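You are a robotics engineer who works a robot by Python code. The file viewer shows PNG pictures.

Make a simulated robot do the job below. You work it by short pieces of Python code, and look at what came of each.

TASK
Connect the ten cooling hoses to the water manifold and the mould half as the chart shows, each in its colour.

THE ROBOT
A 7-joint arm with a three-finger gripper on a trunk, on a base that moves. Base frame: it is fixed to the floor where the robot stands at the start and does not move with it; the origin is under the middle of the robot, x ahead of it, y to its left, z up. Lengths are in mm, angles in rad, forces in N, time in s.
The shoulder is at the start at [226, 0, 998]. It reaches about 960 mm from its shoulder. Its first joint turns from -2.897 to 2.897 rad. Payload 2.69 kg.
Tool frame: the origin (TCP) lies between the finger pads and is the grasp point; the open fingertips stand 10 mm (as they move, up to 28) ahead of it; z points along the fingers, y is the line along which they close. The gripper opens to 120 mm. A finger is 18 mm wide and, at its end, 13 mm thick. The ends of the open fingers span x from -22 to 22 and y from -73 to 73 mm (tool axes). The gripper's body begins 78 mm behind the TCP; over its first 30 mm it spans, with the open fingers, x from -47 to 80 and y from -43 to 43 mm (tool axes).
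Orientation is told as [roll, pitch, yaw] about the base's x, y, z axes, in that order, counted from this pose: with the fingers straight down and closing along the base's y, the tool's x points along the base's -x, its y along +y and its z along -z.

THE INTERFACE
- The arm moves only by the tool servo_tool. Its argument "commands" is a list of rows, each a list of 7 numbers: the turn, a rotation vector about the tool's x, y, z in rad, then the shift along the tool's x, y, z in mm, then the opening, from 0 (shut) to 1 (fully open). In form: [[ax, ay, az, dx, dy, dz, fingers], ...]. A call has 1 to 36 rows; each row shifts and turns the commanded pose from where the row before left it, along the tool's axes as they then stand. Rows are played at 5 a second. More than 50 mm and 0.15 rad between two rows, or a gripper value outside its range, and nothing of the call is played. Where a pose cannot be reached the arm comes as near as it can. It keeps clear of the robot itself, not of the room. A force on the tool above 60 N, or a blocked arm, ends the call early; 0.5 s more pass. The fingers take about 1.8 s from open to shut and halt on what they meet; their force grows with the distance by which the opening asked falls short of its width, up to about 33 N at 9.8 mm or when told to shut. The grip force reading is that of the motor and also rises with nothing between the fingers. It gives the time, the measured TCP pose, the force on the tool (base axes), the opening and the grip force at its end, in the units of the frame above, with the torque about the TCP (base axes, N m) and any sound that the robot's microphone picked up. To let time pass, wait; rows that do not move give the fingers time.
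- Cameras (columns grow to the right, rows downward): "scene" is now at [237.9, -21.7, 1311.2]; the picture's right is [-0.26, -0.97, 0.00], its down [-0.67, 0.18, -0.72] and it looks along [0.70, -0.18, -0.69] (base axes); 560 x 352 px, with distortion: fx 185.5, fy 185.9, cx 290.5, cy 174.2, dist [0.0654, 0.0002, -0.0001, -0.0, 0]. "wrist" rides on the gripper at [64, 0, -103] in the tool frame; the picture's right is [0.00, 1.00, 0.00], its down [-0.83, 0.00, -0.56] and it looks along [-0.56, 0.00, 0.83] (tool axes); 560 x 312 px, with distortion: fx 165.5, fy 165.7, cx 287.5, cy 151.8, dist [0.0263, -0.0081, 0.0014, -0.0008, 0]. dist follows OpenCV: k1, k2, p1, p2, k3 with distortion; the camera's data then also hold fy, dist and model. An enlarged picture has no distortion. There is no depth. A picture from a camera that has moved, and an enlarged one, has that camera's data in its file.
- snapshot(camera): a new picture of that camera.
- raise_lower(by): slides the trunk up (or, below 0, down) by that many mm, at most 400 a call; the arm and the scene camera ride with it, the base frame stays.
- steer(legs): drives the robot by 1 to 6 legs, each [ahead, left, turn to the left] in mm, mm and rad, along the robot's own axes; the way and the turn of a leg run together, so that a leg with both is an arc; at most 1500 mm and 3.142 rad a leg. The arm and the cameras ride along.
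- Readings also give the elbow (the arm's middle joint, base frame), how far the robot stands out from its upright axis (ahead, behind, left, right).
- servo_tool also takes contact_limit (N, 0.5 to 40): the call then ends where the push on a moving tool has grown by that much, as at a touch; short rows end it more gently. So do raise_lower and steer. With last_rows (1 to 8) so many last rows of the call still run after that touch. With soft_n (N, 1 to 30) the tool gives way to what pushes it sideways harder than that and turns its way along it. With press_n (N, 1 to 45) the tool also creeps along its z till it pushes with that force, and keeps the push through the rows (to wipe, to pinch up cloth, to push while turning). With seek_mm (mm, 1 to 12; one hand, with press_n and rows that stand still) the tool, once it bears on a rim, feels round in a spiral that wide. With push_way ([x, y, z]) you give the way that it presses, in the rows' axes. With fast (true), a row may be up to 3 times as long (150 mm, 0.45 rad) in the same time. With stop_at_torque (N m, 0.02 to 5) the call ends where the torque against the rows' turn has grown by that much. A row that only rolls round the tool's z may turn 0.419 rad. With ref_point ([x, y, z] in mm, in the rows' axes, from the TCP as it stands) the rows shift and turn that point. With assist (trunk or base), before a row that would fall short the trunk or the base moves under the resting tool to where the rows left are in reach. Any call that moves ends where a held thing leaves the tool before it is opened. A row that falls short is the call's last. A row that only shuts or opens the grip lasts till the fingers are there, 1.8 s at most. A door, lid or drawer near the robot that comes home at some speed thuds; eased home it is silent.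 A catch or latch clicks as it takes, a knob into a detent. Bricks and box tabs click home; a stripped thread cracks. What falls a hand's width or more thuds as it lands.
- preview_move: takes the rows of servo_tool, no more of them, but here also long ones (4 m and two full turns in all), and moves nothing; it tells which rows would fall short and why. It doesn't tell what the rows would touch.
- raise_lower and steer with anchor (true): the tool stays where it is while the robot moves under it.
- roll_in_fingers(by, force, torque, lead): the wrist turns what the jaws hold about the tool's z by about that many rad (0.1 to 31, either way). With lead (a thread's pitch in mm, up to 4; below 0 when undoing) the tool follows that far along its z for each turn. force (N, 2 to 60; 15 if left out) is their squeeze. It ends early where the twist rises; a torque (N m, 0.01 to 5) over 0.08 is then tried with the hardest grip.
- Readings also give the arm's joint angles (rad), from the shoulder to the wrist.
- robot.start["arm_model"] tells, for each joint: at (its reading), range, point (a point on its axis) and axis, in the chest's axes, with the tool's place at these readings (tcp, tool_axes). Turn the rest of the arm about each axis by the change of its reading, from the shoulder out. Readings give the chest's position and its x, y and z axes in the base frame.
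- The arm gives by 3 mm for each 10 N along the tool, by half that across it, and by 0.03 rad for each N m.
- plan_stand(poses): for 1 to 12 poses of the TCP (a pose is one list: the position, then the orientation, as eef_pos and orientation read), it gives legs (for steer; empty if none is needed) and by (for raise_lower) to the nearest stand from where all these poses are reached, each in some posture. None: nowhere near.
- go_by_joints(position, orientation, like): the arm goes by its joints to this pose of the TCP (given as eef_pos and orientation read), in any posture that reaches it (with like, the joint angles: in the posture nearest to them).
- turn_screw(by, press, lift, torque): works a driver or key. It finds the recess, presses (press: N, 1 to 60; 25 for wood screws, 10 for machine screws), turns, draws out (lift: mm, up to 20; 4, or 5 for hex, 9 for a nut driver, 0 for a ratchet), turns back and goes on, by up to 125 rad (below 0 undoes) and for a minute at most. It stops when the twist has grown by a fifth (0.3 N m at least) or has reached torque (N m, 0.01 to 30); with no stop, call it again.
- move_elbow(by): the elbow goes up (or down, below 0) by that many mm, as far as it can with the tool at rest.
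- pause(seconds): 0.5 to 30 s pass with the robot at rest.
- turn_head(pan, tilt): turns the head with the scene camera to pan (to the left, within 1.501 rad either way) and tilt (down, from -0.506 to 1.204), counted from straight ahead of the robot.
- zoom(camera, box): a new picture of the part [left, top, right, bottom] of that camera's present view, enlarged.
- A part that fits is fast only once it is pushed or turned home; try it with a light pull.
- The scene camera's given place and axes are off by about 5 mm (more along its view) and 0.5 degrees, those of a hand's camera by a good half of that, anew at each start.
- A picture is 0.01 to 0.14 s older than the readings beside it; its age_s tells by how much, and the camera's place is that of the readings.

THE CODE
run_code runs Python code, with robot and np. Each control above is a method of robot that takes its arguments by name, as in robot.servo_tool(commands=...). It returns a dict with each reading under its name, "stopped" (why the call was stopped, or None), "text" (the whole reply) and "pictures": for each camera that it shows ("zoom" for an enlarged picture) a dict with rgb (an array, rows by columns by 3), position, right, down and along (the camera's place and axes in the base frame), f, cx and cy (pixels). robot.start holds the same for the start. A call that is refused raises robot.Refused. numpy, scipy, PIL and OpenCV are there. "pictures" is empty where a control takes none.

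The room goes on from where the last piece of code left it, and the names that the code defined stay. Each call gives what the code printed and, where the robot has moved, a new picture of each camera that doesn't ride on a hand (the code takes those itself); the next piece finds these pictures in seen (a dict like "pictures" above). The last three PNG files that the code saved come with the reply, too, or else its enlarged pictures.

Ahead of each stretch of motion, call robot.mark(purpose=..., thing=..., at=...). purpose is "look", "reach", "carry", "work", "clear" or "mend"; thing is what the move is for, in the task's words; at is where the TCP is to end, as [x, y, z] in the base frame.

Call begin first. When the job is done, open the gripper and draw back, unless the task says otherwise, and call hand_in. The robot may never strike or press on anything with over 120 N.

Request:
begin()

```text
The code runs in /workdir/runs/start0.
time_s: 0.0
eef_pos: [401.2, 293.2, 999.3]
orientation: [-0.001, 0.001, -0.001]
wrist_force: [0.3, 0.8, -0.1]
torque: [-0.03, -0.02, -0.01]
gripper_width: 119.9
grasp_force: 0.0
joint angles: [0.101, 1.852, -1.025, 2.11, -1.03, 1.861, -0.972]
elbow: [568.0, -2.3, 1115.5]
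trunk travel left (down, up): [-575.0, 38.0]
robot x, y, heading: [1.5, -1.5, -0.004]
stands out: [643.0, 306.0, 375.0, 306.0]
chest position: [126.0, -0.1, 997.4]
chest axes: [[1.0, 0.0, 0.0], [0.0, 1.0, 0.0], [0.0, 0.0, 1.0]]
head pan, tilt: [-0.258, 0.766]
at 0 s; pictures: scene
```

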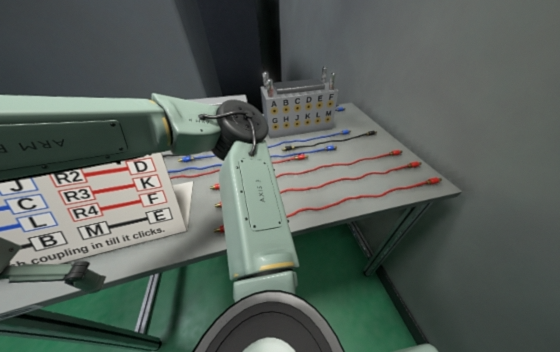

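```python
import json
print({k:v for k,v in robot.start.items() if k not in('pictures',)})
from PIL import Image
def save(p,name,scale=1):
    im=Image.fromarray(p['rgb'])
    if scale!=1: im=im.resize((int(im.width*scale),int(im.height*scale)),Image.LANCZOS)
    im.save(name)
r=robot.snapshot(camera='wrist')
print({k:(v if k!='rgb' else v.shape) for k,v in r['pictures']['wrist'].items()})
save(r['pictures']['wrist'],'w.png',2)
r=robot.snapshot(camera='scene')
save(r['pictures']['scene'],'s.png',2)
print({k:(v if k!='rgb' else v.shape) for k,v in r['pictures']['scene'].items()})
```

```text
{'stopped': None, 'text': 'time_s: 0.0\neef_pos: [401.2, 293.2, 999.3]\norientation: [-0.001, 0.001, -0.001]\nwrist_force: [0.3, 0.8, -0.1]\ntorque: [-0.03, -0.02, -0.01]\ngripper_width: 119.9\ngrasp_force: 0.0\njoint angles: [0.101, 1.852, -1.025, 2.11, -1.03, 1.861, -0.972]\nelbow: [568.0, -2.3, 1115.5]\ntrunk travel left (down, up): [-575.0, 38.0]\nrobot x, y, heading: [1.5, -1.5, -0.004]\nstands out: [643.0, 306.0, 375.0, 306.0]\nchest position: [126.0, -0.1, 997.4]\nchest axes: [[1.0, 0.0, 0.0], [0.0, 1.0, 0.0], [0.0, 0.0, 1.0]]\nhead pan, tilt: [-0.258, 0.766]', 'time_s': 0.0, 'eef_pos': [401.2, 293.2, 999.3], 'orientation': [-0.001, 0.001, -0.001], 'wrist_force': [0.3, 0.8, -0.1], 'torque': [-0.03, -0.02, -0.01], 'gripper_width': 119.9, 'grasp_force': 0.0, 'joint angles': [0.101, 1.852, -1.025, 2.11, -1.03, 1.861, -0.972], 'elbow': [568.0, -2.3, 1115.5], 'trunk travel left (down, up)': [-575.0, 38.0], 'robot x, y, heading': [1.5, -1.5, -0.004], 'stands out': [643.0, 306.0, 375.0, 306.0], 'chest position': [126.0, -0.1, 997.4], 'chest axes': [[1.0, 0.0, 0.0], [0.0, 1.0, 0.0], [0.0, 0.0, 1.0]], 'head pan, tilt': [-0.258, 0.766], 'arm_model': {'at': [0.10053, 1.8511, -1.02521, 2.11063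, -1.03009, 1.86, -0.97162], 'range': [[-2.86234, 2.86234], [-1.15192, 2.16421], [-2.56563, 2.56563], [0.03491, 2.56563], [-2.86234, 2.86234], [-2.00713, 2.00713], [-3.00197, 3.00197]], 'point': [[100.0, 0.0, 100.0], [100.0, 0.0, 0.0], [203.3, -10.4, 29.9], [442.2, -4.2, 117.2], [407.8, 99.8, 167.5], [275.6, 293.5, 237.4], [275.6, 293.6, 167.4]], 'axis': [[0.0, 0.0, -1.0], [-0.1003, -0.995, 0.0], [0.9561, -0.0964, 0.2766], [-0.2873, -0.4926, 0.8215], [-0.5404, 0.7915, 0.2856], [-0.8259, -0.5638, -0.0003], [0.0, 0.0005, -1.0]], 'slides': [False, False, False, False, False, False, False], 'tcp': [275.6, 293.6, 2.0], 'tool_axes': [[-1.0, 0.0001, 0.0], [0.0001, 1.0, 0.0005], [0.0, 0.0005, -1.0]]}}
{'position': array([ 337.2,  293. , 1102.5]), 'right': array([-0.0043,  1.    ,  0.0014]), 'down': array([0.8316, 0.0028, 0.5553]), 'along': array([ 0.5553,  0.0035, -0.8316]), 'f': 165.5, 'cx': 287.5, 'cy': 151.8, 'fy': 165.7, 'dist': array([ 0.0263, -0.0081,  0.0014, -0.0008,  0.    ]), 'model': 'radial', 'age_s': 0.045, 'rgb': (312, 560, 3)}
{'position': array([ 237.9,  -21.7, 1311.2]), 'right': array([-0.2558, -0.9667,  0.    ]), 'down': array([-0.6704,  0.1774, -0.7205]), 'along': array([ 0.6965, -0.1843, -0.6935]), 'f': 185.5, 'cx': 290.5, 'cy': 174.2, 'fy': 185.9, 'dist': array([ 0.0654,  0.0002, -0.0001, -0.    ,  0.    ]), 'model': 'radial', 'age_s': 0.026, 'rgb': (352, 560, 3)}
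at 0 s; pictures: w.png, s.png
```

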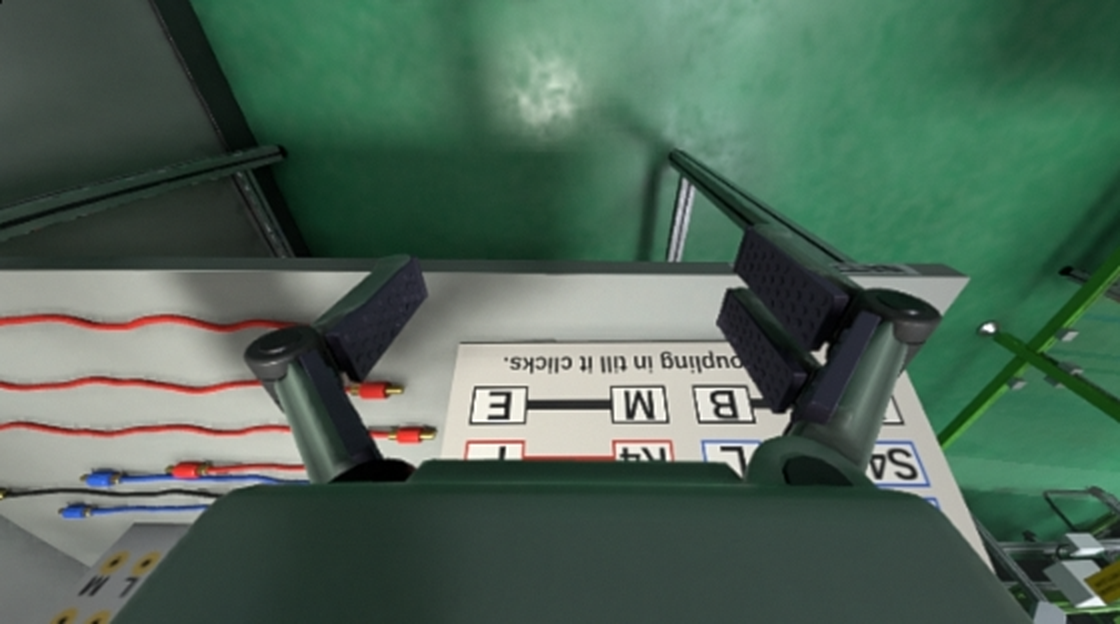

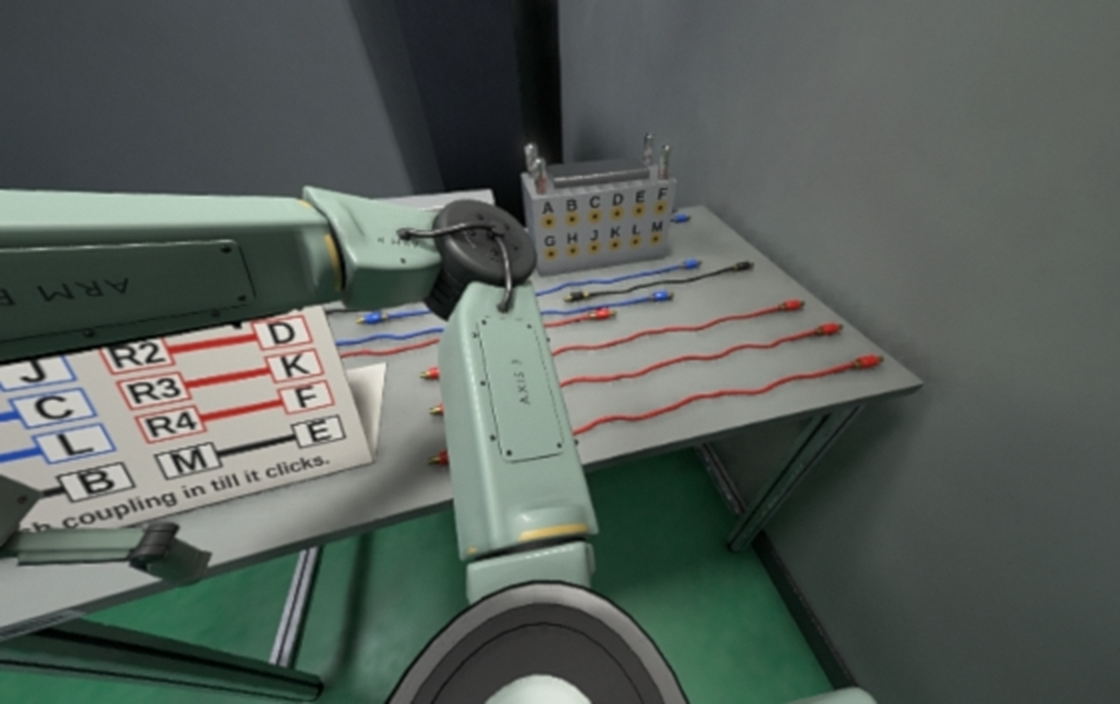

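```python
def zoom(cam,box,name=None):
    r=robot.zoom(camera=cam,box=box)
    p=r['pictures']['zoom']
    if name: save(p,name)
    return p
p=zoom('scene',[0,130,220,290],'z1.png'); print({k:(v if k!='rgb' else v.shape) for k,v in p.items()})
p=zoom('scene',[240,55,360,150],'z2.png'); print({k:(v if k!='rgb' else v.shape) for k,v in p.items()})
p=zoom('scene',[260,90,470,240],'z3.png')
```

```text
{'position': array([ 237.9,  -21.7, 1311.2]), 'right': array([-0.2558, -0.9667,  0.    ]), 'down': array([-0.6704,  0.1774, -0.7205]), 'along': array([ 0.6965, -0.1843, -0.6935]), 'f': 417.7, 'cx': 612.8, 'cy': 97.9, 'age_s': 0.026, 'rgb': (350, 560, 3)}
{'position': array([ 237.9,  -21.7, 1311.2]), 'right': array([-0.2558, -0.9667,  0.    ]), 'down': array([-0.6704,  0.1774, -0.7205]), 'along': array([ 0.6965, -0.1843, -0.6935]), 'f': 705.5, 'cx': 244.4, 'cy': 440.8, 'age_s': 0.026, 'rgb': (350, 560, 3)}
at 0 s; pictures: z1.png, z2.png, z3.png
```

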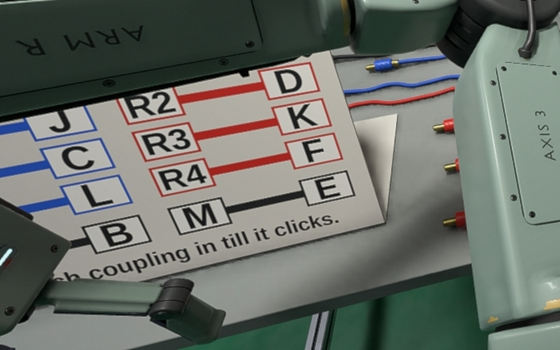

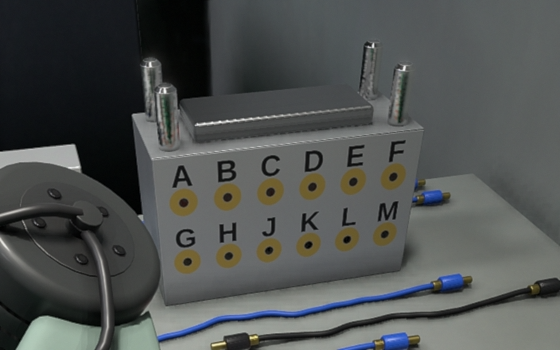

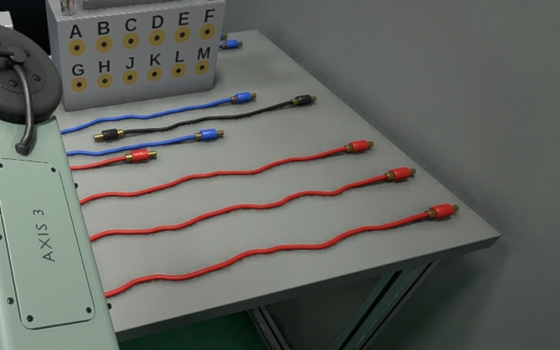

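```python
import cv2
def K_of(p):
    return np.array([[p['f'],0,p['cx']],[0,p.get('fy',p['f']),p['cy']],[0,0,1.]])
def R_of(p):
    R=np.array([p['right'],p['down'],p['along']],float).T
    u,s,vt=np.linalg.svd(R); return u@vt
def ray(p,uv):
    d=p.get('dist',None)
    if d is None: d=np.zeros(5)
    n=cv2.undistortPointsIter(np.array(uv,float).reshape(-1,1,2),K_of(p),np.array(d,float),None,None,(3,100,1e-9)).reshape(2)
    v=R_of(p)@np.array([n[0],n[1],1.]); return np.array(p['position'],float),v/np.linalg.norm(v)
def proj(p,X):
    X=np.array(X,float).reshape(-1,3)
    Xc=(X-p['position'])@R_of(p)
    d=p.get('dist',None)
    if d is None: d=np.zeros(5)
    uv,_=cv2.projectPoints(Xc,np.zeros(3),np.zeros(3),K_of(p),np.array(d,float))
    return uv.reshape(-1,2).squeeze()
def tri(obs):
    A=np.zeros((3,3));b=np.zeros(3);rs=[ray(p,uv) for p,uv in obs]
    for o,v in rs:
        M=np.eye(3)-np.outer(v,v);A+=M;b+=M@o
    X=np.linalg.solve(A,b)
    return X,[round(float(np.linalg.norm(np.cross(X-o,v))),1) for o,v in rs]
def onz(p,uv,z):
    o,v=ray(p,uv); return o+v*(z-o[2])/v[2]
def onplane(p,uv,P0,n):
    o,v=ray(p,uv); n=np.array(n,float); return o+v*((np.array(P0)-o)@n)/(v@n)
np.set_printoptions(precision=1,suppress=True,linewidth=160)
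S0=robot.snapshot(camera='scene')['pictures']['scene'];W0=robot.snapshot(camera='wrist')['pictures']['wrist']
for n,a,b in [('E',(320,431),(497,405)),('M',(188,461),(640,405)),('B',(95,480),(724,405)),('tip2',(430,410),(402,390)),('tip3',(420,375),(435,434)),('chart corner',(373,461),(460,343)),('redtip',(617,313),(168,470)),('bluetip',(675,296),(82,479))]:
    print(n,tri([(S0,np.array(a)/2-.25),(W0,np.array(b)/2-.25)]))
```

```text
E (array([584.7, 223.4, 902.9]), [3.0, 3.0])
M (array([584.6, 354.2, 900.8]), [1.4, 1.4])
B (array([586.1, 432.5, 899.4]), [1.8, 1.8])
tip2 (array([619.1, 108. , 856.5]), [4.9, 4.9])
tip3 (array([697.4, 125.4, 855.4]), [4.7, 4.7])
chart corner (array([558.4, 179.2, 849.8]), [4.5, 4.5])
redtip (array([ 767.7, -235.3,  856.4]), [4.7, 4.7])
bluetip (array([ 790.3, -367.7,  856.2]), [4.5, 4.5])
at 0 s; pictures: none, as the robot has not moved
```

```python
for n,a in [('corner near right',(922,384)),('far right',(705,206)),('near edge',(600,464)),('near edge l',(200,572)),('mould bl',(540,275)),('mould br',(668,256)),('red1 R',(882,360)),('red1 L',(428,460)),('red2 R',(842,327)),('red3 R',(803,304)),('black R',(752,265)),('black L',(565,299)),('blue R',(700,263)),('blue L',(357,320)),('blue behind',(690,217)),('chart back corner',(386,364))]:
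    print(n,onz(S0,np.array(a)/2-.25,848))
for n,a in [('edge',(600,272)),('corner',(968,276)),('edge',(100,270))]:
    print(n,onz(W0,np.array(a)/2-.25,848))
```

```text
corner near right [ 490.  -640.4  848. ]
far right [1190.8 -646.5  848. ]
near edge [ 479.6 -111.6  848. ]
near edge l [478.2 331.9 848. ]
mould bl [ 959.3 -115.6  848. ]
mould br [ 960.9 -428.4  848. ]
red1 R [ 547.9 -626.3  848. ]
red1 L [546.7 112.  848. ]
red2 R [ 635.9 -627.4  848. ]
red3 R [ 714.7 -607.3  848. ]
black R [ 871.3 -595.2  848. ]
black L [ 856.9 -149.8  848. ]
blue R [ 911.6 -486.6  848. ]
blue L [889.6 249.4 848. ]
blue behind [1137.8 -573.1  848. ]
chart back corner [752.4 185.7 848. ]
edge [473.6 315.2 848. ]
corner [476.3 631.9 848. ]
edge [ 473. -107.  848.]
at 0 s; pictures: none, as the robot has not moved
```

```python
za=zoom('scene',[320,85,390,140],'z1.png')
zb=zoom('scene',[385,145,455,190],'z2.png')
zc=zoom('wrist',[160,170,240,230],'z3.png')
print(za['f'],zb['f'],zc['f'])
```

```text
1199.3 1470.2 867.2
at 0 s; pictures: z1.png, z2.png, z3.png
```

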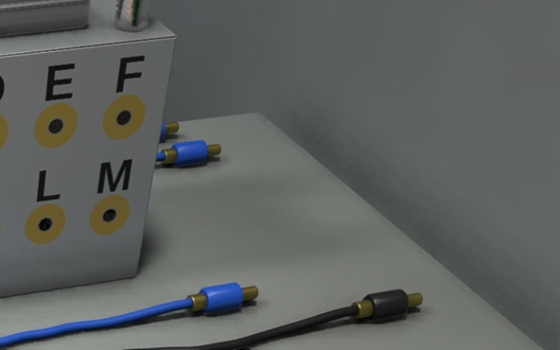

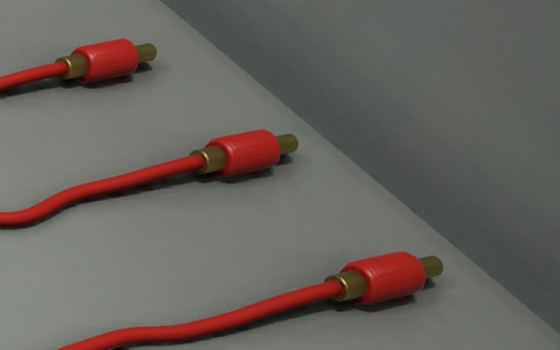

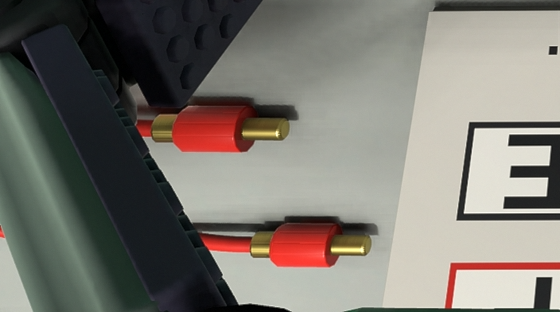

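```python
from scipy.spatial.transform import Rotation as Rot, Slerp
R0=np.diag([-1.,1,-1])
def rpy2R(o): return Rot.from_euler('xyz',o).as_matrix()@R0
def R2rpy(R): return Rot.from_matrix(R@R0).as_euler('xyz')
ST={'r':robot.start}
def upd(r):
    if 'eef_pos' in r: ST['r']=r
    return r
def cur():
    r=ST['r']; return np.array(r['eef_pos'],float),rpy2R(r['orientation'])
def rows_from(poses,p,R):
    rows=[]
    for (p2,R2,g) in poses:
        rv=Rot.from_matrix(R.T@R2).as_rotvec(); d=R.T@(np.array(p2)-p)
        rows.append([*map(float,rv),*map(float,d),float(np.clip(g,0,1))]); p,R=np.array(p2,float),R2
    return rows
AM=robot.start['arm_model']
def fk(q,chest=None,cax=None):
    Rt=np.eye(3);t=np.zeros(3);pts=[];axs=[]
    for i in range(7):
        a=np.array(AM['axis'][i]);a=a/np.linalg.norm(a);c=np.array(AM['point'][i])
        pts.append(Rt@c+t);axs.append(Rt@a)
        Ri=Rot.from_rotvec(a*(q[i]-AM['at'][i])).as_matrix()
        t=Rt@(c-Ri@c)+t;Rt=Rt@Ri
    p=Rt@np.array(AM['tcp'])+t;R=Rt@np.array(AM['tool_axes']).T
    pts=np.array(pts);axs=np.array(axs)
    if chest is not None:
        C=np.array(cax).T if cax is not None else np.eye(3)
        p=C@p+chest;R=C@R;pts=pts@C.T+chest;axs=axs@C.T
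    return p,R,pts,axs
print(fk(np.zeros(7)))
print(fk(robot.start['joint angles'],np.array(robot.start['chest position'])))
p,R=cur()
tp=np.array([520,-330,1060.]);tR=rpy2R([0,0,-1.57])
r=robot.preview_move(commands=rows_from([(tp,tR,1)],p,R));print(r['text']);print(r.keys())
```

```text
(array([  99.9,    0. , -955.4]), array([[-1., -0., -0.],
       [-0.,  1., -0.],
       [ 0., -0., -1.]]), array([[ 100. ,    0. ,  100. ],
       [ 100. ,    0. ,    0. ],
       [ 100. ,    0. , -108. ],
       [ 135.3,   -0. , -360. ],
       [ 100. ,    0. , -475.3],
       [ 100. ,    0.1, -720. ],
       [  99.9,    0.1, -790. ]]), array([[ 0.,  0., -1.],
       [ 0., -1.,  0.],
       [-0., -0., -1.],
       [ 0., -1., -0.],
       [-0.,  0., -1.],
       [ 0., -1., -0.],
       [-0., -0., -1.]]))
(array([402. , 293.3, 999.7]), array([[-1.,  0.,  0.],
       [ 0.,  1., -0.],
       [-0., -0., -1.]]), array([[ 226. ,   -0.1, 1097.4],
       [ 226. ,   -0.1,  997.4],
       [ 329.3,  -10.5, 1027.4],
       [ 568.1,   -4.5, 1114.9],
       [ 533.8,   99.6, 1165.2],
       [ 401.7,  293.4, 1235.1],
       [ 401.8,  293.4, 1165.1]]), array([[ 0. ,  0. , -1. ],
       [-0.1, -1. ,  0. ],
       [ 1. , -0.1,  0.3],
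       [-0.3, -0.5,  0.8],
       [-0.5,  0.8,  0.3],
       [-0.8, -0.6, -0. ],
       [ 0. , -0. , -1. ]]))
every row is in reach
dict_keys(['stopped', 'text', 'every row is in reach', 'pictures'])
at 0 s; pictures: scene
```

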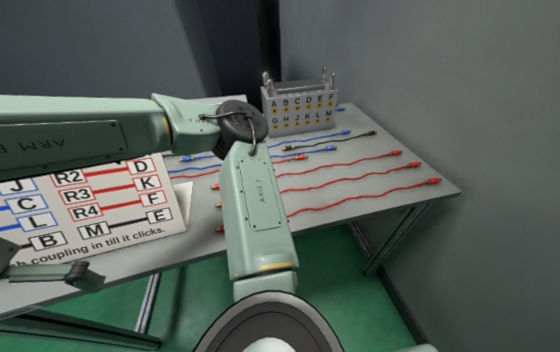

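```python
from scipy.interpolate import CubicSpline, PchipInterpolator
def path(wps,p0=None,R_0=None,g0=None,v=40.,w=0.12,blend=25.,ease=True):
    """wps: list of (pos,R,grip[,v]); polyline with rounded corners, sampled in rows"""
    if p0 is None: p0,R_0=cur()
    if g0 is None: g0=ST.get('g',1.0)
    P=[np.array(p0,float)];Rs=[R_0];G=[g0];T=[0.]
    for wp in wps:
        p,R,g=wp[:3];vv=wp[3] if len(wp)>3 else v
        p=np.array(p,float);R=Rs[-1] if R is None else R;g=G[-1] if g is None else g
        d=np.linalg.norm(p-P[-1]);a=Rot.from_matrix(Rs[-1].T@R).magnitude()
        T.append(T[-1]+max(d/vv,a/w,abs(g-G[-1])/0.11,0.3));P.append(p);Rs.append(R);G.append(g)
    T=np.array(T);P=np.array(P);G=np.array(G);sl=Slerp(T,Rot.from_matrix(np.array(Rs)))
    h=0.9 if ease else 0.0
    n=int(np.ceil(T[-1]+h-1e-6));out=[]
    for k in range(1,n+1):
        tc=(T[-1]+2*h)*k/n-h
        ts=np.clip(tc+np.linspace(-h,h,9),0,T[-1])
        pp=np.array([np.interp(ts,T,P[:,i]).mean() for i in range(3)])
        out.append((pp,sl(ts).mean().as_matrix(),float(np.interp(ts,T,G).mean())))
    return out
def brief(r):
    keys=['time_s','eef_pos','orientation','wrist_force','torque','gripper_width','grasp_force','joint angles','elbow']
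    print(' | '.join(f"{k}={r[k]}" for k in keys if k in r))
    known=set(keys+['trunk travel left (down, up)','robot x, y, heading','stands out','chest position','chest axes','head pan, tilt'])
    for l in r['text'].split('\n'):
        if l.split(':')[0] not in known: print('   >',l)
    if r.get('stopped'): print('STOPPED',r['stopped'])
def play(poses,quiet=False,**kw):
    p,R=ST.get('cmd') or cur()
    rows=rows_from(poses,p,R);r=None
    for i in range(0,len(rows),36):
        r=upd(robot.servo_tool(commands=rows[i:i+36],**kw))
        if r.get('stopped'): break
    ST['g']=poses[-1][2]
    if not quiet: brief(r)
    return r
def prev(poses):
    p,R=cur();rows=rows_from(poses,p,R)
    if len(rows)>36:
        k=int(np.ceil(len(poses)/36));rows=rows_from(poses[::-1][::k][::-1],p,R)
    t=robot.preview_move(commands=rows)['text'];print(t);return t
def snap(cam,name=None,scale=2):
    p=robot.snapshot(camera=cam)['pictures'][cam]
    if name: save(p,name,scale)
    return p
tp=[580,-330,1050];tR=rpy2R([0,-0.44,0])
ps=path([([470,100,1020],rpy2R([0,-0.1,0]),1),([520,-100,1040],rpy2R([0,-0.25,0]),0.8),(tp,tR,0.55)])
t=prev(ps)
if 'every row' in t:
    robot.mark(purpose='look',thing='chart, manifold and mould half',at=tp)
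    r=play(ps); print(r['pictures'].keys())
    S1=snap('scene','s.png');W1=snap('wrist','w.png');R1=r
```

```text
every row is in reach
time_s=4.1 | eef_pos=[581.7, -329.0, 1048.6] | orientation=[0.002, -0.442, 0.001] | wrist_force=[0.7, 0.1, 0.2] | torque=[-0.04, 0.0, 0.01] | gripper_width=66.0 | grasp_force=0.1 | joint angles=[1.747, 1.649, -0.904, 1.834, -1.365, 1.747, -2.971] | elbow=[188.3, -355.3, 1047.6]
   > joints allow a turn about the tool's z of: [3.142, 0.0]
dict_keys([])
at 4 s; pictures: scene, s.png, w.png
```

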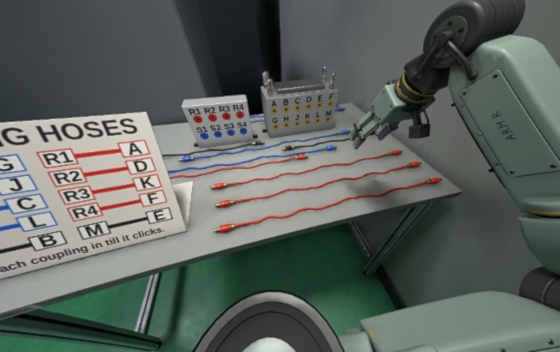

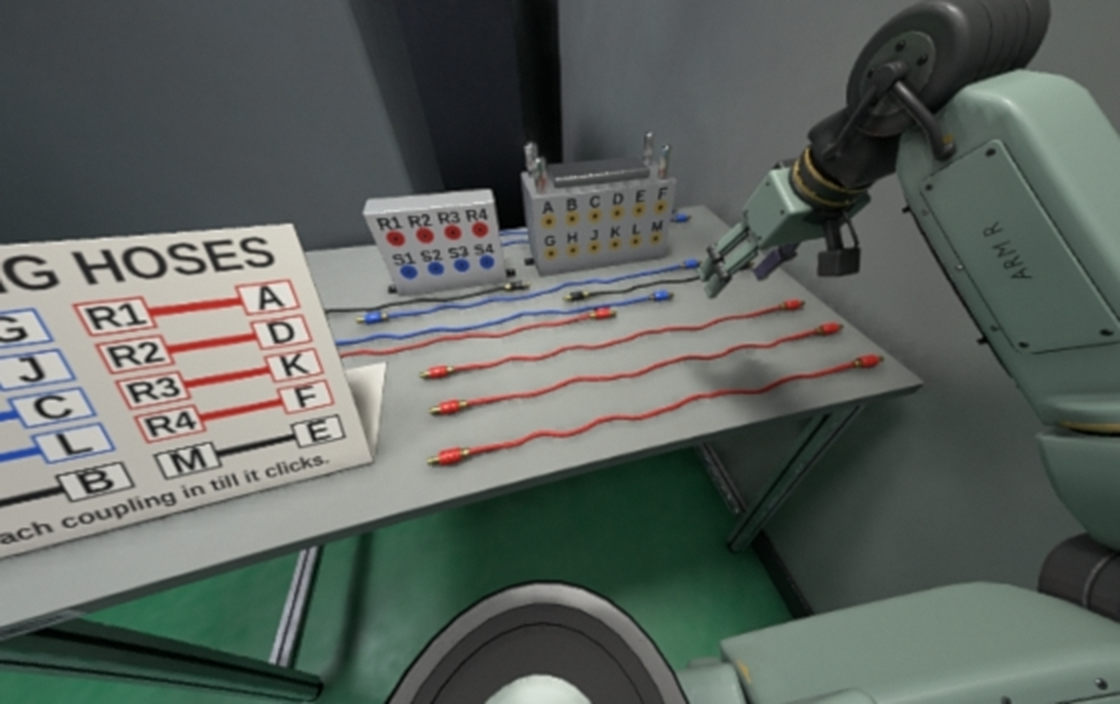

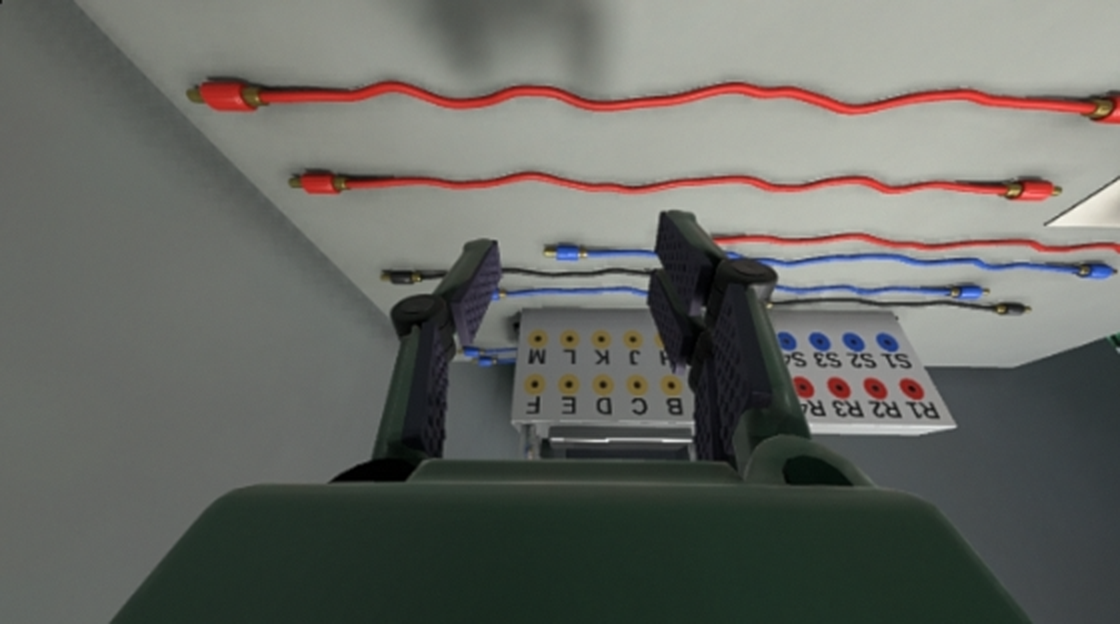

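```python
Z1={}
Z1['s_man']=zoom('scene',[172,88,265,152],'z1.png')
Z1['s_mould']=zoom('scene',[255,62,355,145],'z2.png')
Z1['w_man']=zoom('wrist',[385,150,480,220])
Z1['w_mould']=zoom('wrist',[250,150,350,225],'z3.png')
Z1['s_red']=zoom('scene',[205,175,265,240])
Z1['s_redR']=zoom('scene',[380,140,450,190])
Z1['s_midR']=zoom('scene',[275,120,385,165])
Z1['s_midL']=zoom('scene',[160,130,270,185])
robot.mark(purpose='look',thing='chart',at=list(cur()[0]))
r=upd(robot.turn_head(pan=0.25,tilt=0.70));brief(r)
S2=snap('scene')
```

```text
time_s=5.4 | eef_pos=[581.5, -328.9, 1048.5] | orientation=[0.0, -0.443, 0.001] | wrist_force=[0.1, -0.2, 0.8] | torque=[0.01, 0.01, 0.01] | gripper_width=66.0 | grasp_force=0.0 | joint angles=[1.749, 1.649, -0.904, 1.838, -1.367, 1.747, -2.969] | elbow=[188.3, -355.3, 1047.6]
at 5 s; pictures: scene, z1.png, z2.png, z3.png
```

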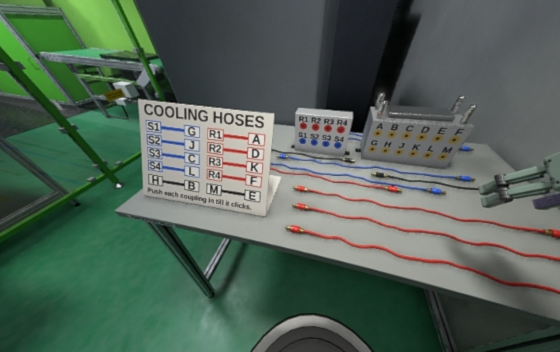

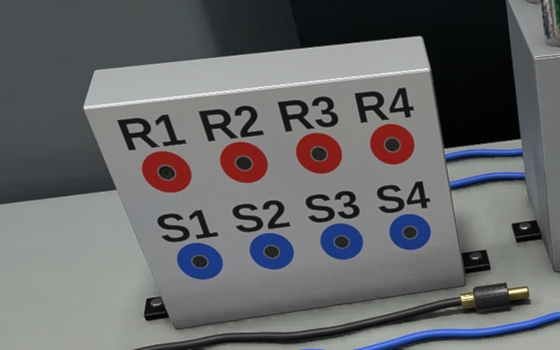

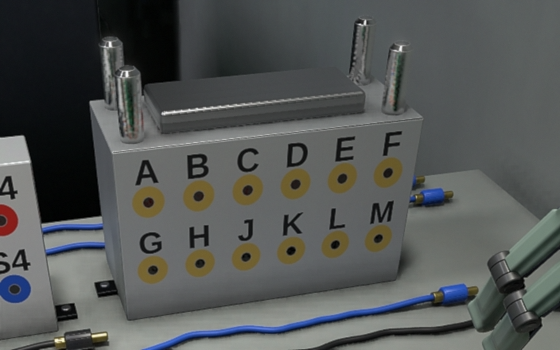

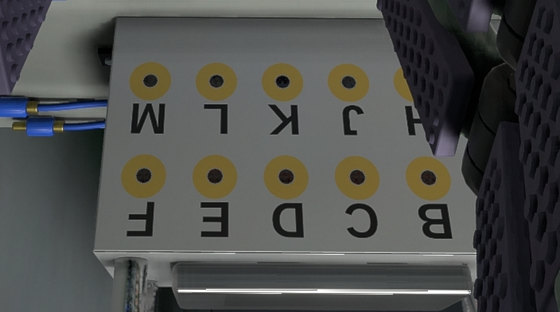

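```python
Z2={}
Z2['chart']=zoom('scene',[130,92,290,222],'z1.png')
Z2['mid']=zoom('scene',[260,100,400,200],'z2.png')
Z2['right']=zoom('scene',[350,85,500,205],'z3.png')
Z2['man']=zoom('scene',[285,105,365,165])
```

```text
at 5 s; pictures: z1.png, z2.png, z3.png
```

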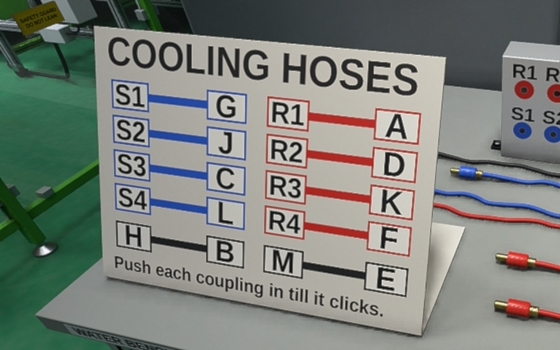

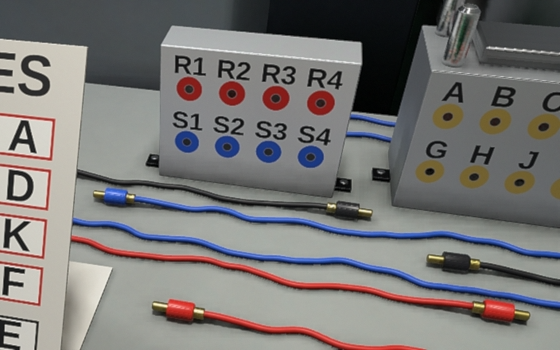

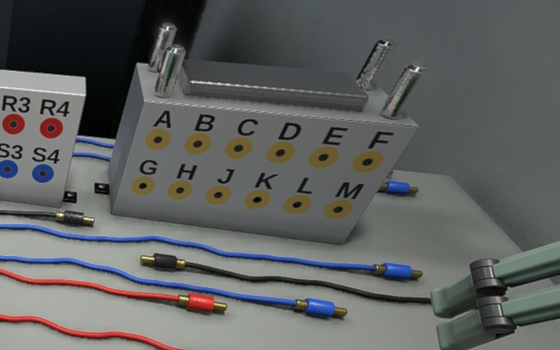

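```python
from scipy import ndimage as ndi
def cmask(rgb,col):
    a=rgb.astype(float);r,g,b=a[...,0],a[...,1],a[...,2]
    if col=='red': return (r>1.7*g)&(r>1.7*b)&(r>50)
    if col=='blue': return (b>1.7*r)&(b>1.25*g)&(b>45)
    if col=='yellow': return (r>1.5*b)&(g>1.3*b)&(r>40)&(r<1.6*g)
def rings(p,col,amin=150):
    m=cmask(p['rgb'],col);m=ndi.binary_opening(ndi.binary_closing(m));L,n=ndi.label(m);out=[]
    for i in range(1,n+1):
        mm=L==i;f=ndi.binary_fill_holes(mm);h=f&~mm
        if f.sum()<amin or h.sum()<0.03*f.sum(): continue
        cy,cx=ndi.center_of_mass(f);hy,hx=ndi.center_of_mass(h)
        out.append((cx,cy,np.sqrt(f.sum()/np.pi),hx,hy,np.sqrt(h.sum()/np.pi)))
    return np.array(out)
for k,c in [('s_man','red'),('s_man','blue'),('s_mould','yellow'),('w_mould','yellow'),('w_man','red'),('w_man','blue')]:
    print(k,c);print(rings(Z1[k],c))
save(Z1['w_man'],'z1.png');save(Z1['s_midR'],'z2.png');save(Z1['s_midL'],'z3.png')
```

```text
s_man red
[[391.7 143.7  21.  391.8 144.3   7.9]
 [318.6 152.7  21.5 318.6 153.3   8. ]
 [243.4 162.   21.9 243.4 162.8   8.3]
 [166.2 171.5  22.3 166.3 172.2   8.4]]
s_man blue
[[409.5 231.5  19.1 409.5 232.    7.2]
 [341.3 241.   19.4 341.3 241.6   7.3]
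 [271.2 250.7  19.9 271.2 251.2   7.5]
 [199.4 260.7  20.3 199.4 261.    7.4]]
s_mould yellow
[[387.6 172.   14.2 387.4 171.9   4.7]
 [341.9 177.6  14.5 341.6 178.    5.2]
 [295.1 183.5  14.7 295.1 184.    5.5]
 [247.3 189.4  15.  247.3 190.    5.3]
 [198.2 195.4  15.2 197.8 195.7   5.4]
 [147.9 201.6  15.5 147.9 201.8   5.4]
 [377.8 237.9  12.9 377.7 238.3   4.8]
 [334.7 243.8  13.  334.5 244.4   4.9]
 [290.6 250.   13.4 290.5 250.4   5. ]
 [245.6 256.3  13.6 245.5 256.5   5.1]
 [199.6 262.8  13.8 199.4 263.1   5.1]
 [152.3 269.3  14.2 152.5 269.5   5. ]]
w_mould yellow
[[149.8  80.7  19.7 149.8  80.4   7.6]
 [215.9  81.3  19.7 216.1  80.9   7.6]
 [282.1  81.8  19.6 282.3  81.2   7.7]
 [348.1  82.4  19.7 348.3  81.8   7.6]
 [143.2 175.9  22.  143.3 175.    8.4]
 [214.4 176.4  22.  214.7 175.6   8.3]
 [285.6 176.9  22.  285.9 176.3   8.4]
 [356.7 177.5  22.  357.1 176.7   8.4]
 [427.9 178.   22.  428.  177.3   8.3]]
w_man red
[[146.2 194.8  22.3 144.  193.9   8.9]
 [223.1 195.3  23.6 223.7 194.6   8.9]
 [302.6 195.9  23.6 302.9 195.1   8.8]
 [381.9 196.5  23.6 382.3 195.8   8.9]]
w_man blue
[[110.1  92.3  20.2 108.6  91.7   7.9]
 [182.   93.   21.2 182.3  92.4   8. ]
 [255.7  93.6  21.2 256.1  93.    7.9]
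 [329.3  94.1  21.2 330.4  93.    5.4]]
at 5 s; pictures: z1.png, z2.png, z3.png
```

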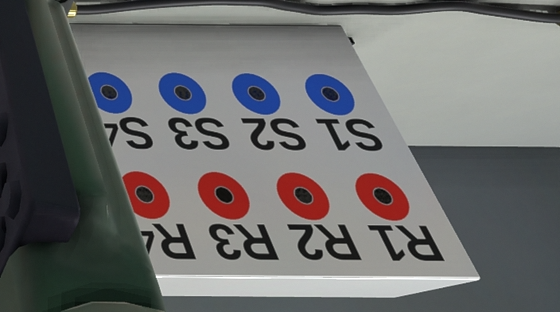

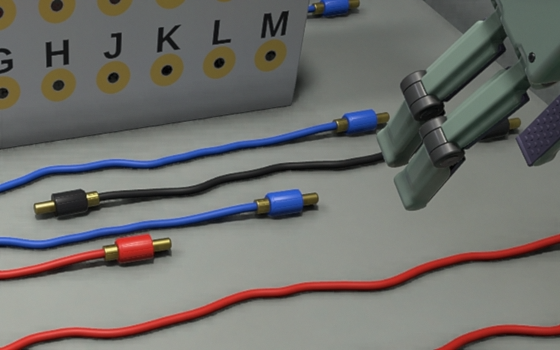

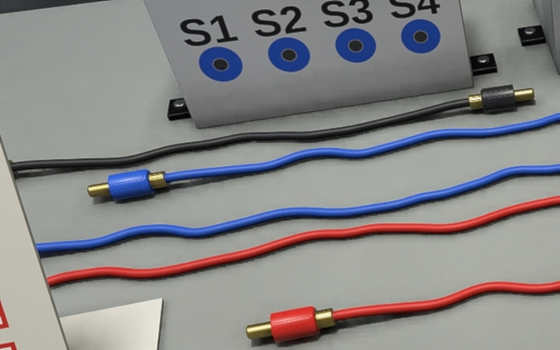

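```python
OBS={}
def addobs(p,names,arr):
    for n,a in zip(names,arr):
        if n: OBS.setdefault(n,[]).append((p,(a[0],a[1])))
addobs(Z1['s_man'],['R4','R3','R2','R1'],rings(Z1['s_man'],'red'))
addobs(Z1['s_man'],['S4','S3','S2','S1'],rings(Z1['s_man'],'blue'))
addobs(Z1['s_mould'],list('FEDCBAMLKJHG'),rings(Z1['s_mould'],'yellow'))
addobs(Z1['w_mould'],list('MLKJFEDCB'),rings(Z1['w_mould'],'yellow'))
addobs(Z1['w_man'],[None,'R3','R2','R1'],rings(Z1['w_man'],'red'))
addobs(Z1['w_man'],[None,'S3','S2','S1'],rings(Z1['w_man'],'blue'))
for n,o in OBS.items():
    if len(o)>1: print(n,tri(o))
def grid(ims,name,cols=2):
    w=max(i.shape[1] for i in ims);h=max(i.shape[0] for i in ims);rows=(len(ims)+cols-1)//cols
    G=np.zeros((rows*h,cols*w,3),np.uint8)
    for k,i in enumerate(ims): G[(k//cols)*h:(k//cols)*h+i.shape[0],(k%cols)*w:(k%cols)*w+i.shape[1]]=i
    Image.fromarray(G).save(name)
Z1['w_a']=zoom('wrist',[470,110,560,165]);Z1['w_b']=zoom('wrist',[85,25,175,105]);Z1['w_c']=zoom('wrist',[180,110,300,190]);Z1['w_d']=zoom('wrist',[480,40,560,110])
grid([Z1[k]['rgb'] for k in ['w_a','w_b','w_c','w_d']],'z1.png')
```

```text
R3 (array([942. ,  43.1, 975. ]), [0.1, 0.1])
R2 (array([941. ,  92.8, 975.4]), [0.1, 0.1])
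R1 (array([940.1, 142.5, 975.7]), [0.3, 0.3])
S3 (array([941.5,  42.9, 904.9]), [0.6, 0.6])
S2 (array([940.6,  92.6, 905.3]), [0.4, 0.4])
S1 (array([939.8, 142.3, 905.7]), [0.2, 0.2])
F (array([ 961.3, -388.8,  967.8]), [1.1, 1.1])
E (array([ 957.3, -338.3,  969.3]), [1.1, 1.1])
D (array([ 954.2, -288.4,  970.4]), [1.1, 1.1])
C (array([ 951.4, -239.2,  971.5]), [1.0, 1.0])
B (array([ 949.1, -190.4,  972.4]), [0.9, 0.9])
M (array([ 959.8, -388.3,  895.8]), [2.2, 2.2])
L (array([ 956.1, -337.9,  897.7]), [2.1, 2.1])
K (array([ 952.9, -288.2,  899.3]), [2.0, 2.0])
J (array([ 950.4, -239.1,  900.6]), [1.8, 1.8])
at 5 s; pictures: z1.png
```

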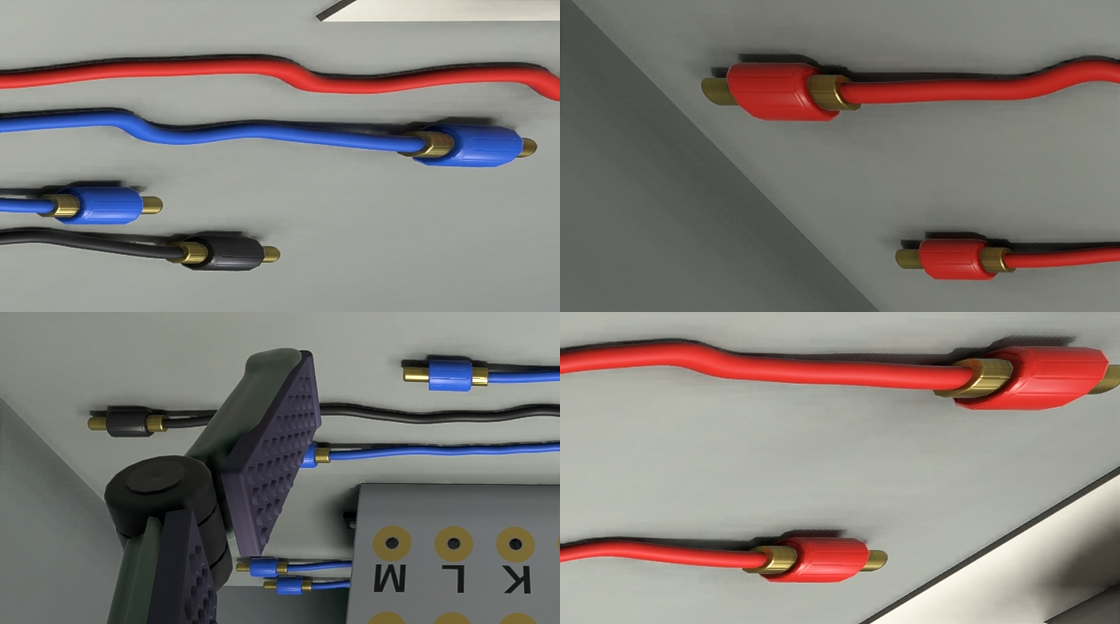

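```python
zt=855
p=Z1['w_c']
for n,uv in [('tip',(404,62)),('sl front',(428,63)),('sl back',(472,64)),('fer back',(488,65)),('top',(450,48)),('bot',(450,79)),('blk tip',(89,111)),('behind1 tip',(236,255)),('behind2 tip',(264,274))]:
    X=onz(p,uv,zt);print(n,X,'dist',np.linalg.norm(X-p['position']).round(1),'mm/px',(((X-p['position'])@p['along'])/p['f']).round(3))
p=Z1['w_a']
for n,uv in [('blue2 L tip',(536,146)),('blue1 L tip',(161,205)),('black L tip',(279,254)),('chart corner',(318,17))]: print(n,onz(p,uv,zt))
p=Z1['s_midL']
for n,uv in [('black1 R tip',(534,94)),('blue1 L tip',(88,191)),('red L',(247,332)),('man bl',(198,128))]: print(n,onz(p,uv,zt))
p=Z1['s_midR']
for n,uv in [('black2 L tip',(35,209)),('blue1 R tip',(388,118)),('blue2 R tip',(318,199)),('red4 R',(171,244))]: print(n,onz(p,uv,zt))
print(tri([(Z1['s_midR'],(318,199)),(Z1['w_c'],(404,62))]))
print(tri([(Z1['s_midL'],(88,191)),(Z1['w_a'],(161,205))]))
print(tri([(Z1['s_mould'],(452,195)),(Z1['w_c'],(236,255))]))
print(tri([(Z1['s_mould'],(425,180)),(Z1['w_c'],(264,274))]))
zz=zoom('wrist',[255,112,315,140],'z1.png');print(zz['f'])
zz2=zoom('scene',[465,140,560,250],'z2.png')
```

```text
tip [ 791.  -367.5  855. ] dist 408.8 mm/px 0.622
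sl front [ 791.9 -352.6  855. ] dist 408.5 mm/px 0.623
sl back [ 792.7 -325.2  855. ] dist 408.6 mm/px 0.624
fer back [ 793.6 -315.1  855. ] dist 409.6 mm/px 0.626
top [ 777.8 -338.7  855. ] dist 397.2 mm/px 0.604
bot [ 807.8 -339.1  855. ] dist 420.4 mm/px 0.644
blk tip [ 845.  -589.4  855. ] dist 518.6 mm/px 0.692
behind1 tip [1099.8 -563.2  855. ] dist 712.9 mm/px 1.03
behind2 tip [1153.2 -548.2  855. ] dist 755.5 mm/px 1.101
blue2 L tip [823.8 376.1 855. ]
blue1 L tip [874.4 257.3 855. ]
black L tip [922.9 374.3 855. ]
chart corner [742.4 176.8 855. ]
black1 R tip [914.9 -87.8 855. ]
blue1 L tip [875.  245.1 855. ]
red L [701.8 127.5 855. ]
man bl [935.8 174.  855. ]
black2 L tip [ 846.4 -145.7  855. ]
blue1 R tip [ 898.9 -483.   855. ]
blue2 R tip [ 801.3 -369.2  855. ]
red4 R [ 776.3 -236.   855. ]
(array([ 796.7, -367.8,  854.6]), [3.2, 3.2])
(array([863.2, 240.3, 862.9]), [0.5, 0.5])
(array([1147.8, -581.6,  837. ]), [2.1, 2.1])
(array([1184.3, -558.6,  844.8]), [1.7, 1.7])
1546.6
at 5 s; pictures: z1.png, z2.png
```

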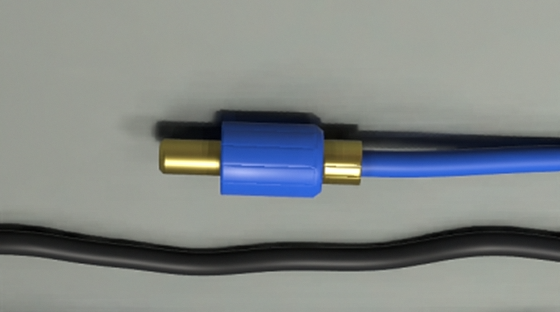

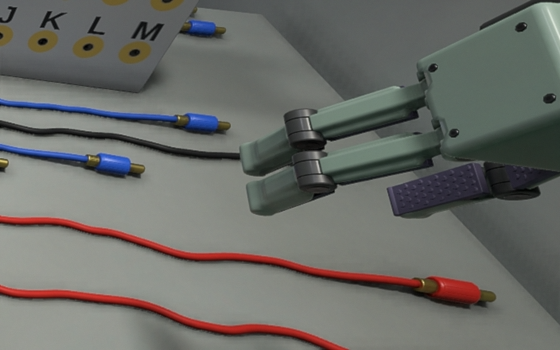

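```python
from PIL import ImageDraw
def overlay(p,pts,name,scale=2,lines=(),col=(255,255,0)):
    im=Image.fromarray(p['rgb']).resize((p['rgb'].shape[1]*scale,p['rgb'].shape[0]*scale),Image.LANCZOS);d=ImageDraw.Draw(im)
    for lab,X in pts:
        u,v=(proj(p,X)+.5)*scale;d.ellipse([u-2,v-2,u+2,v+2],outline=col);d.text((u+4,v-4),str(lab),fill=col)
    for a,b in lines:
        ua=(proj(p,a)+.5)*scale;ub=(proj(p,b)+.5)*scale;d.line([*ua,*ub],fill=(0,255,255))
    if name: im.save(name)
    return np.array(im)
p_,R_=cur()
T=lambda *v:p_+R_@np.array(v,float)
Sx=S1
box=[]
for z in(-78,-108):
    c=[T(-47,-43,z),T(80,-43,z),T(80,43,z),T(-47,43,z)];box+=[(c[i],c[(i+1)%4]) for i in range(4)]
crop=Image.fromarray(S1['rgb']).crop((330,30,470,170)).resize((1120,1120),Image.BICUBIC);d=ImageDraw.Draw(crop)
def cc(X): return (proj(S1,X)+.5-np.array([330,30]))*8
for a,b in box: d.line([*cc(a),*cc(b)],fill=(0,255,255))
for lab,X in [('tcp',T(0,0,0)),('cam',T(64,0,-103)),('f1',T(-22,33,24)),('f2',T(22,33,24)),('wr',T(0,0,-235)),('fl',T(0,0,-165))]:
    u,v=cc(X);d.ellipse([u-3,v-3,u+3,v+3],outline=(255,255,0));d.text((u+4,v),lab,fill=(255,255,0))
crop.save('z1.png')
zz2=zoom('scene',[470,140,560,225]);overlay(zz2,[('tcp',T(0,0,0)),('f1',T(-22,33,24)),('f2',T(22,33,24)),('th',T(9,-33,24)),('th',T(-9,-33,24))],'z2.png',lines=box)
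```

```text
at 5 s; pictures: z1.png, z2.png
```

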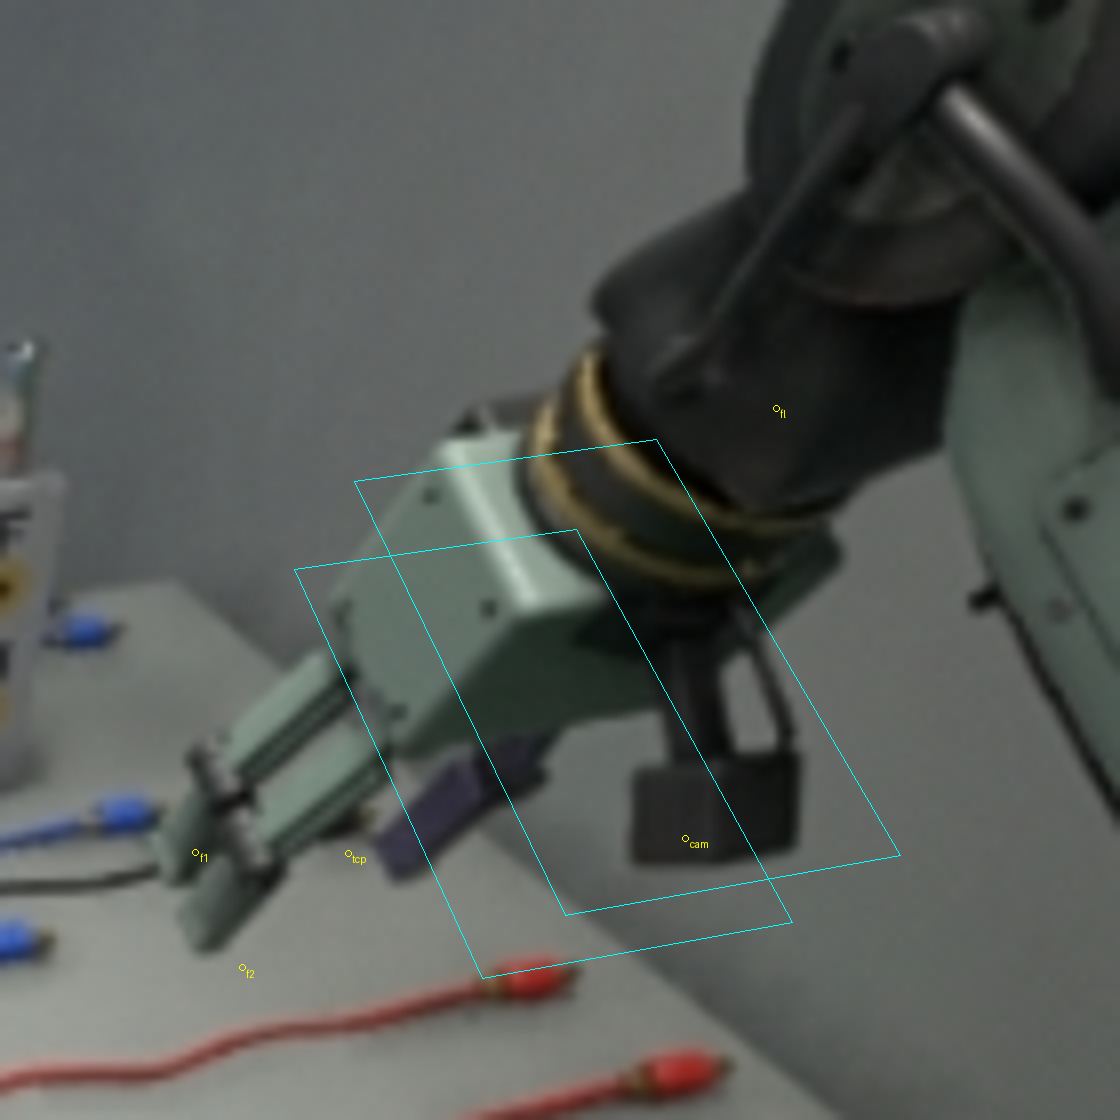

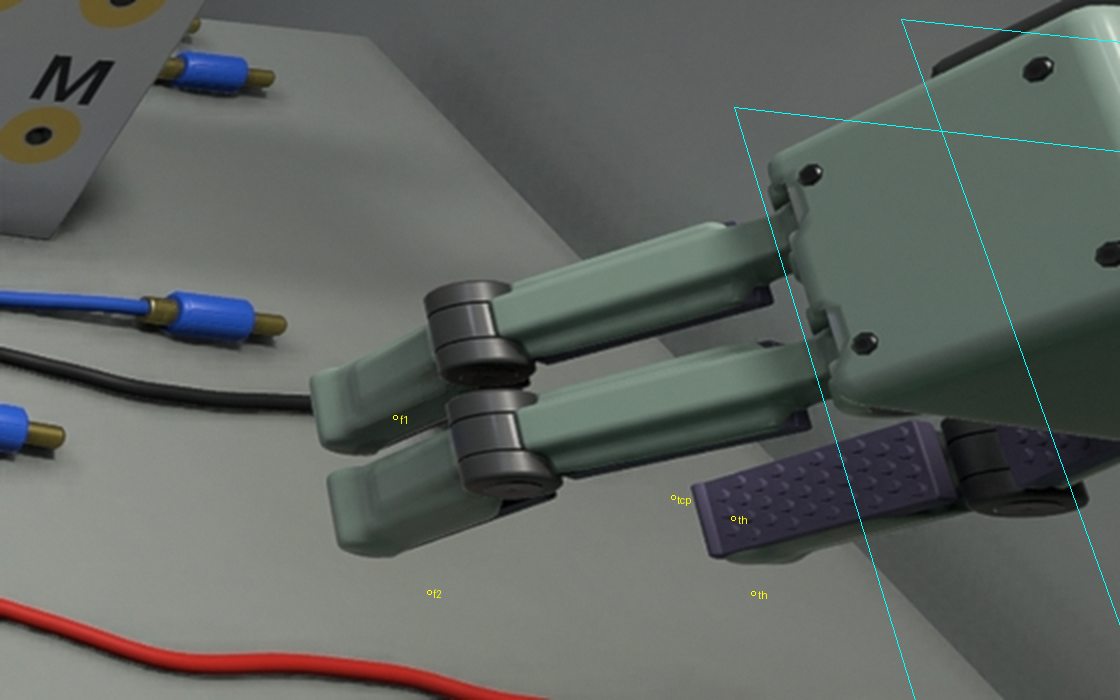

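```python
h=lambda a:np.array(a)/2-.25
print('left front foot',onz(S0,h((322,688)),0),onz(W0,h((675,153)),0))
print('right front foot',onz(S0,h((738,547)),0),onz(W0,h((282,152)),0))
print('wall base right',onz(S0,h((760,535)),0),onz(S0,h((850,690)),0),onz(W0,h((160,0)),0),onz(W0,h((250,140)),0))
print('chart apex R',tri([(S1,h((293,223))),(S2,(273,112))]))
for uv in [(293,223),(373,461)]: print('chart right edge on y=178',onplane(S1,h(uv),[0,178,0],[0,1,0]))
print('chart left',onz(S2,(141,192),848),onplane(S2,(138,99),[640,0,0],[1,0,0]))
p=Z1['s_man']
for n,uv in [('man top L',(84,108)),('man top R',(430,70)),('man bot L',(173,329)),('man bot R',(466,287))]: print(n,onplane(p,uv,[941,0,0],[1,0,0]))
print('man top back',onz(p,(93,72),1035),onz(p,(421,38),1035))
p=Z1['s_mould']
for n,uv in [('top L',(111,151)),('top R',(423,116)),('bot L',(128,320)),('bot R',(397,280))]: print(n,onplane(p,uv,[950,0,0],[1,0,0]))
print('mould top back L',onz(p,(90,101),1030))
for n,uv,uv2 in [('pin FL',(131,141),(126,69)),('pin FR',(393,112),(399,48)),('pin BL',(113,106),(109,40)),('pin BR',(359,82),(364,21))]:
    b=onz(p,uv,1030);print(n,b,onplane(p,uv2,b,[1,0,0]))
zoom('scene',[200,230,560,352],'z1.png')
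```

```text
left front foot [533.4 576.5   0. ] [516.8 599.8   0. ]
right front foot [ 538.1 -622.6    0. ] [ 523.3 -589.9    0. ]
wall base right [ 553.3 -712.4    0. ] [ 191.3 -706.5    0. ] [ 178.2 -723.3    0. ] [ 491.4 -667.3    0. ]
chart apex R (array([ 806.9,  224.5, 1075.6]), [2.0, 2.0])
chart right edge on y=178 [ 698.6  178.  1118.6]
chart right edge on y=178 [558.9 178.  855.9]
chart left [564.3 627.4 848. ] [ 640.   530.9 1139.6]
man top L [ 941.   176.6 1023.2]
man top R [ 941.   -41.  1024.4]
man bot L [941.  177.6 851.4]
man bot R [941.  -41.5 851.2]
man top back [ 967.3  170.3 1035. ] [ 970.   -39.3 1035. ]
top L [ 950.  -112.3 1023. ]
top R [ 950.  -411.5 1025.4]
bot L [ 950.  -113.8  847.9]
bot R [ 950.  -414.1  849.6]
mould top back L [1056.8 -110.  1030. ]
pin FL [ 949.7 -130.7 1030. ] [ 949.7 -130.9 1089.3]
pin FR [ 955.  -382.2 1030. ] [ 955.  -378.9 1085.7]
pin BL [1037.9 -129.3 1030. ] [1037.9 -130.9 1087.6]
pin BR [1040.5 -382.4 1030. ] [1040.5 -380.3 1086. ]
at 5 s; pictures: z1.png
```

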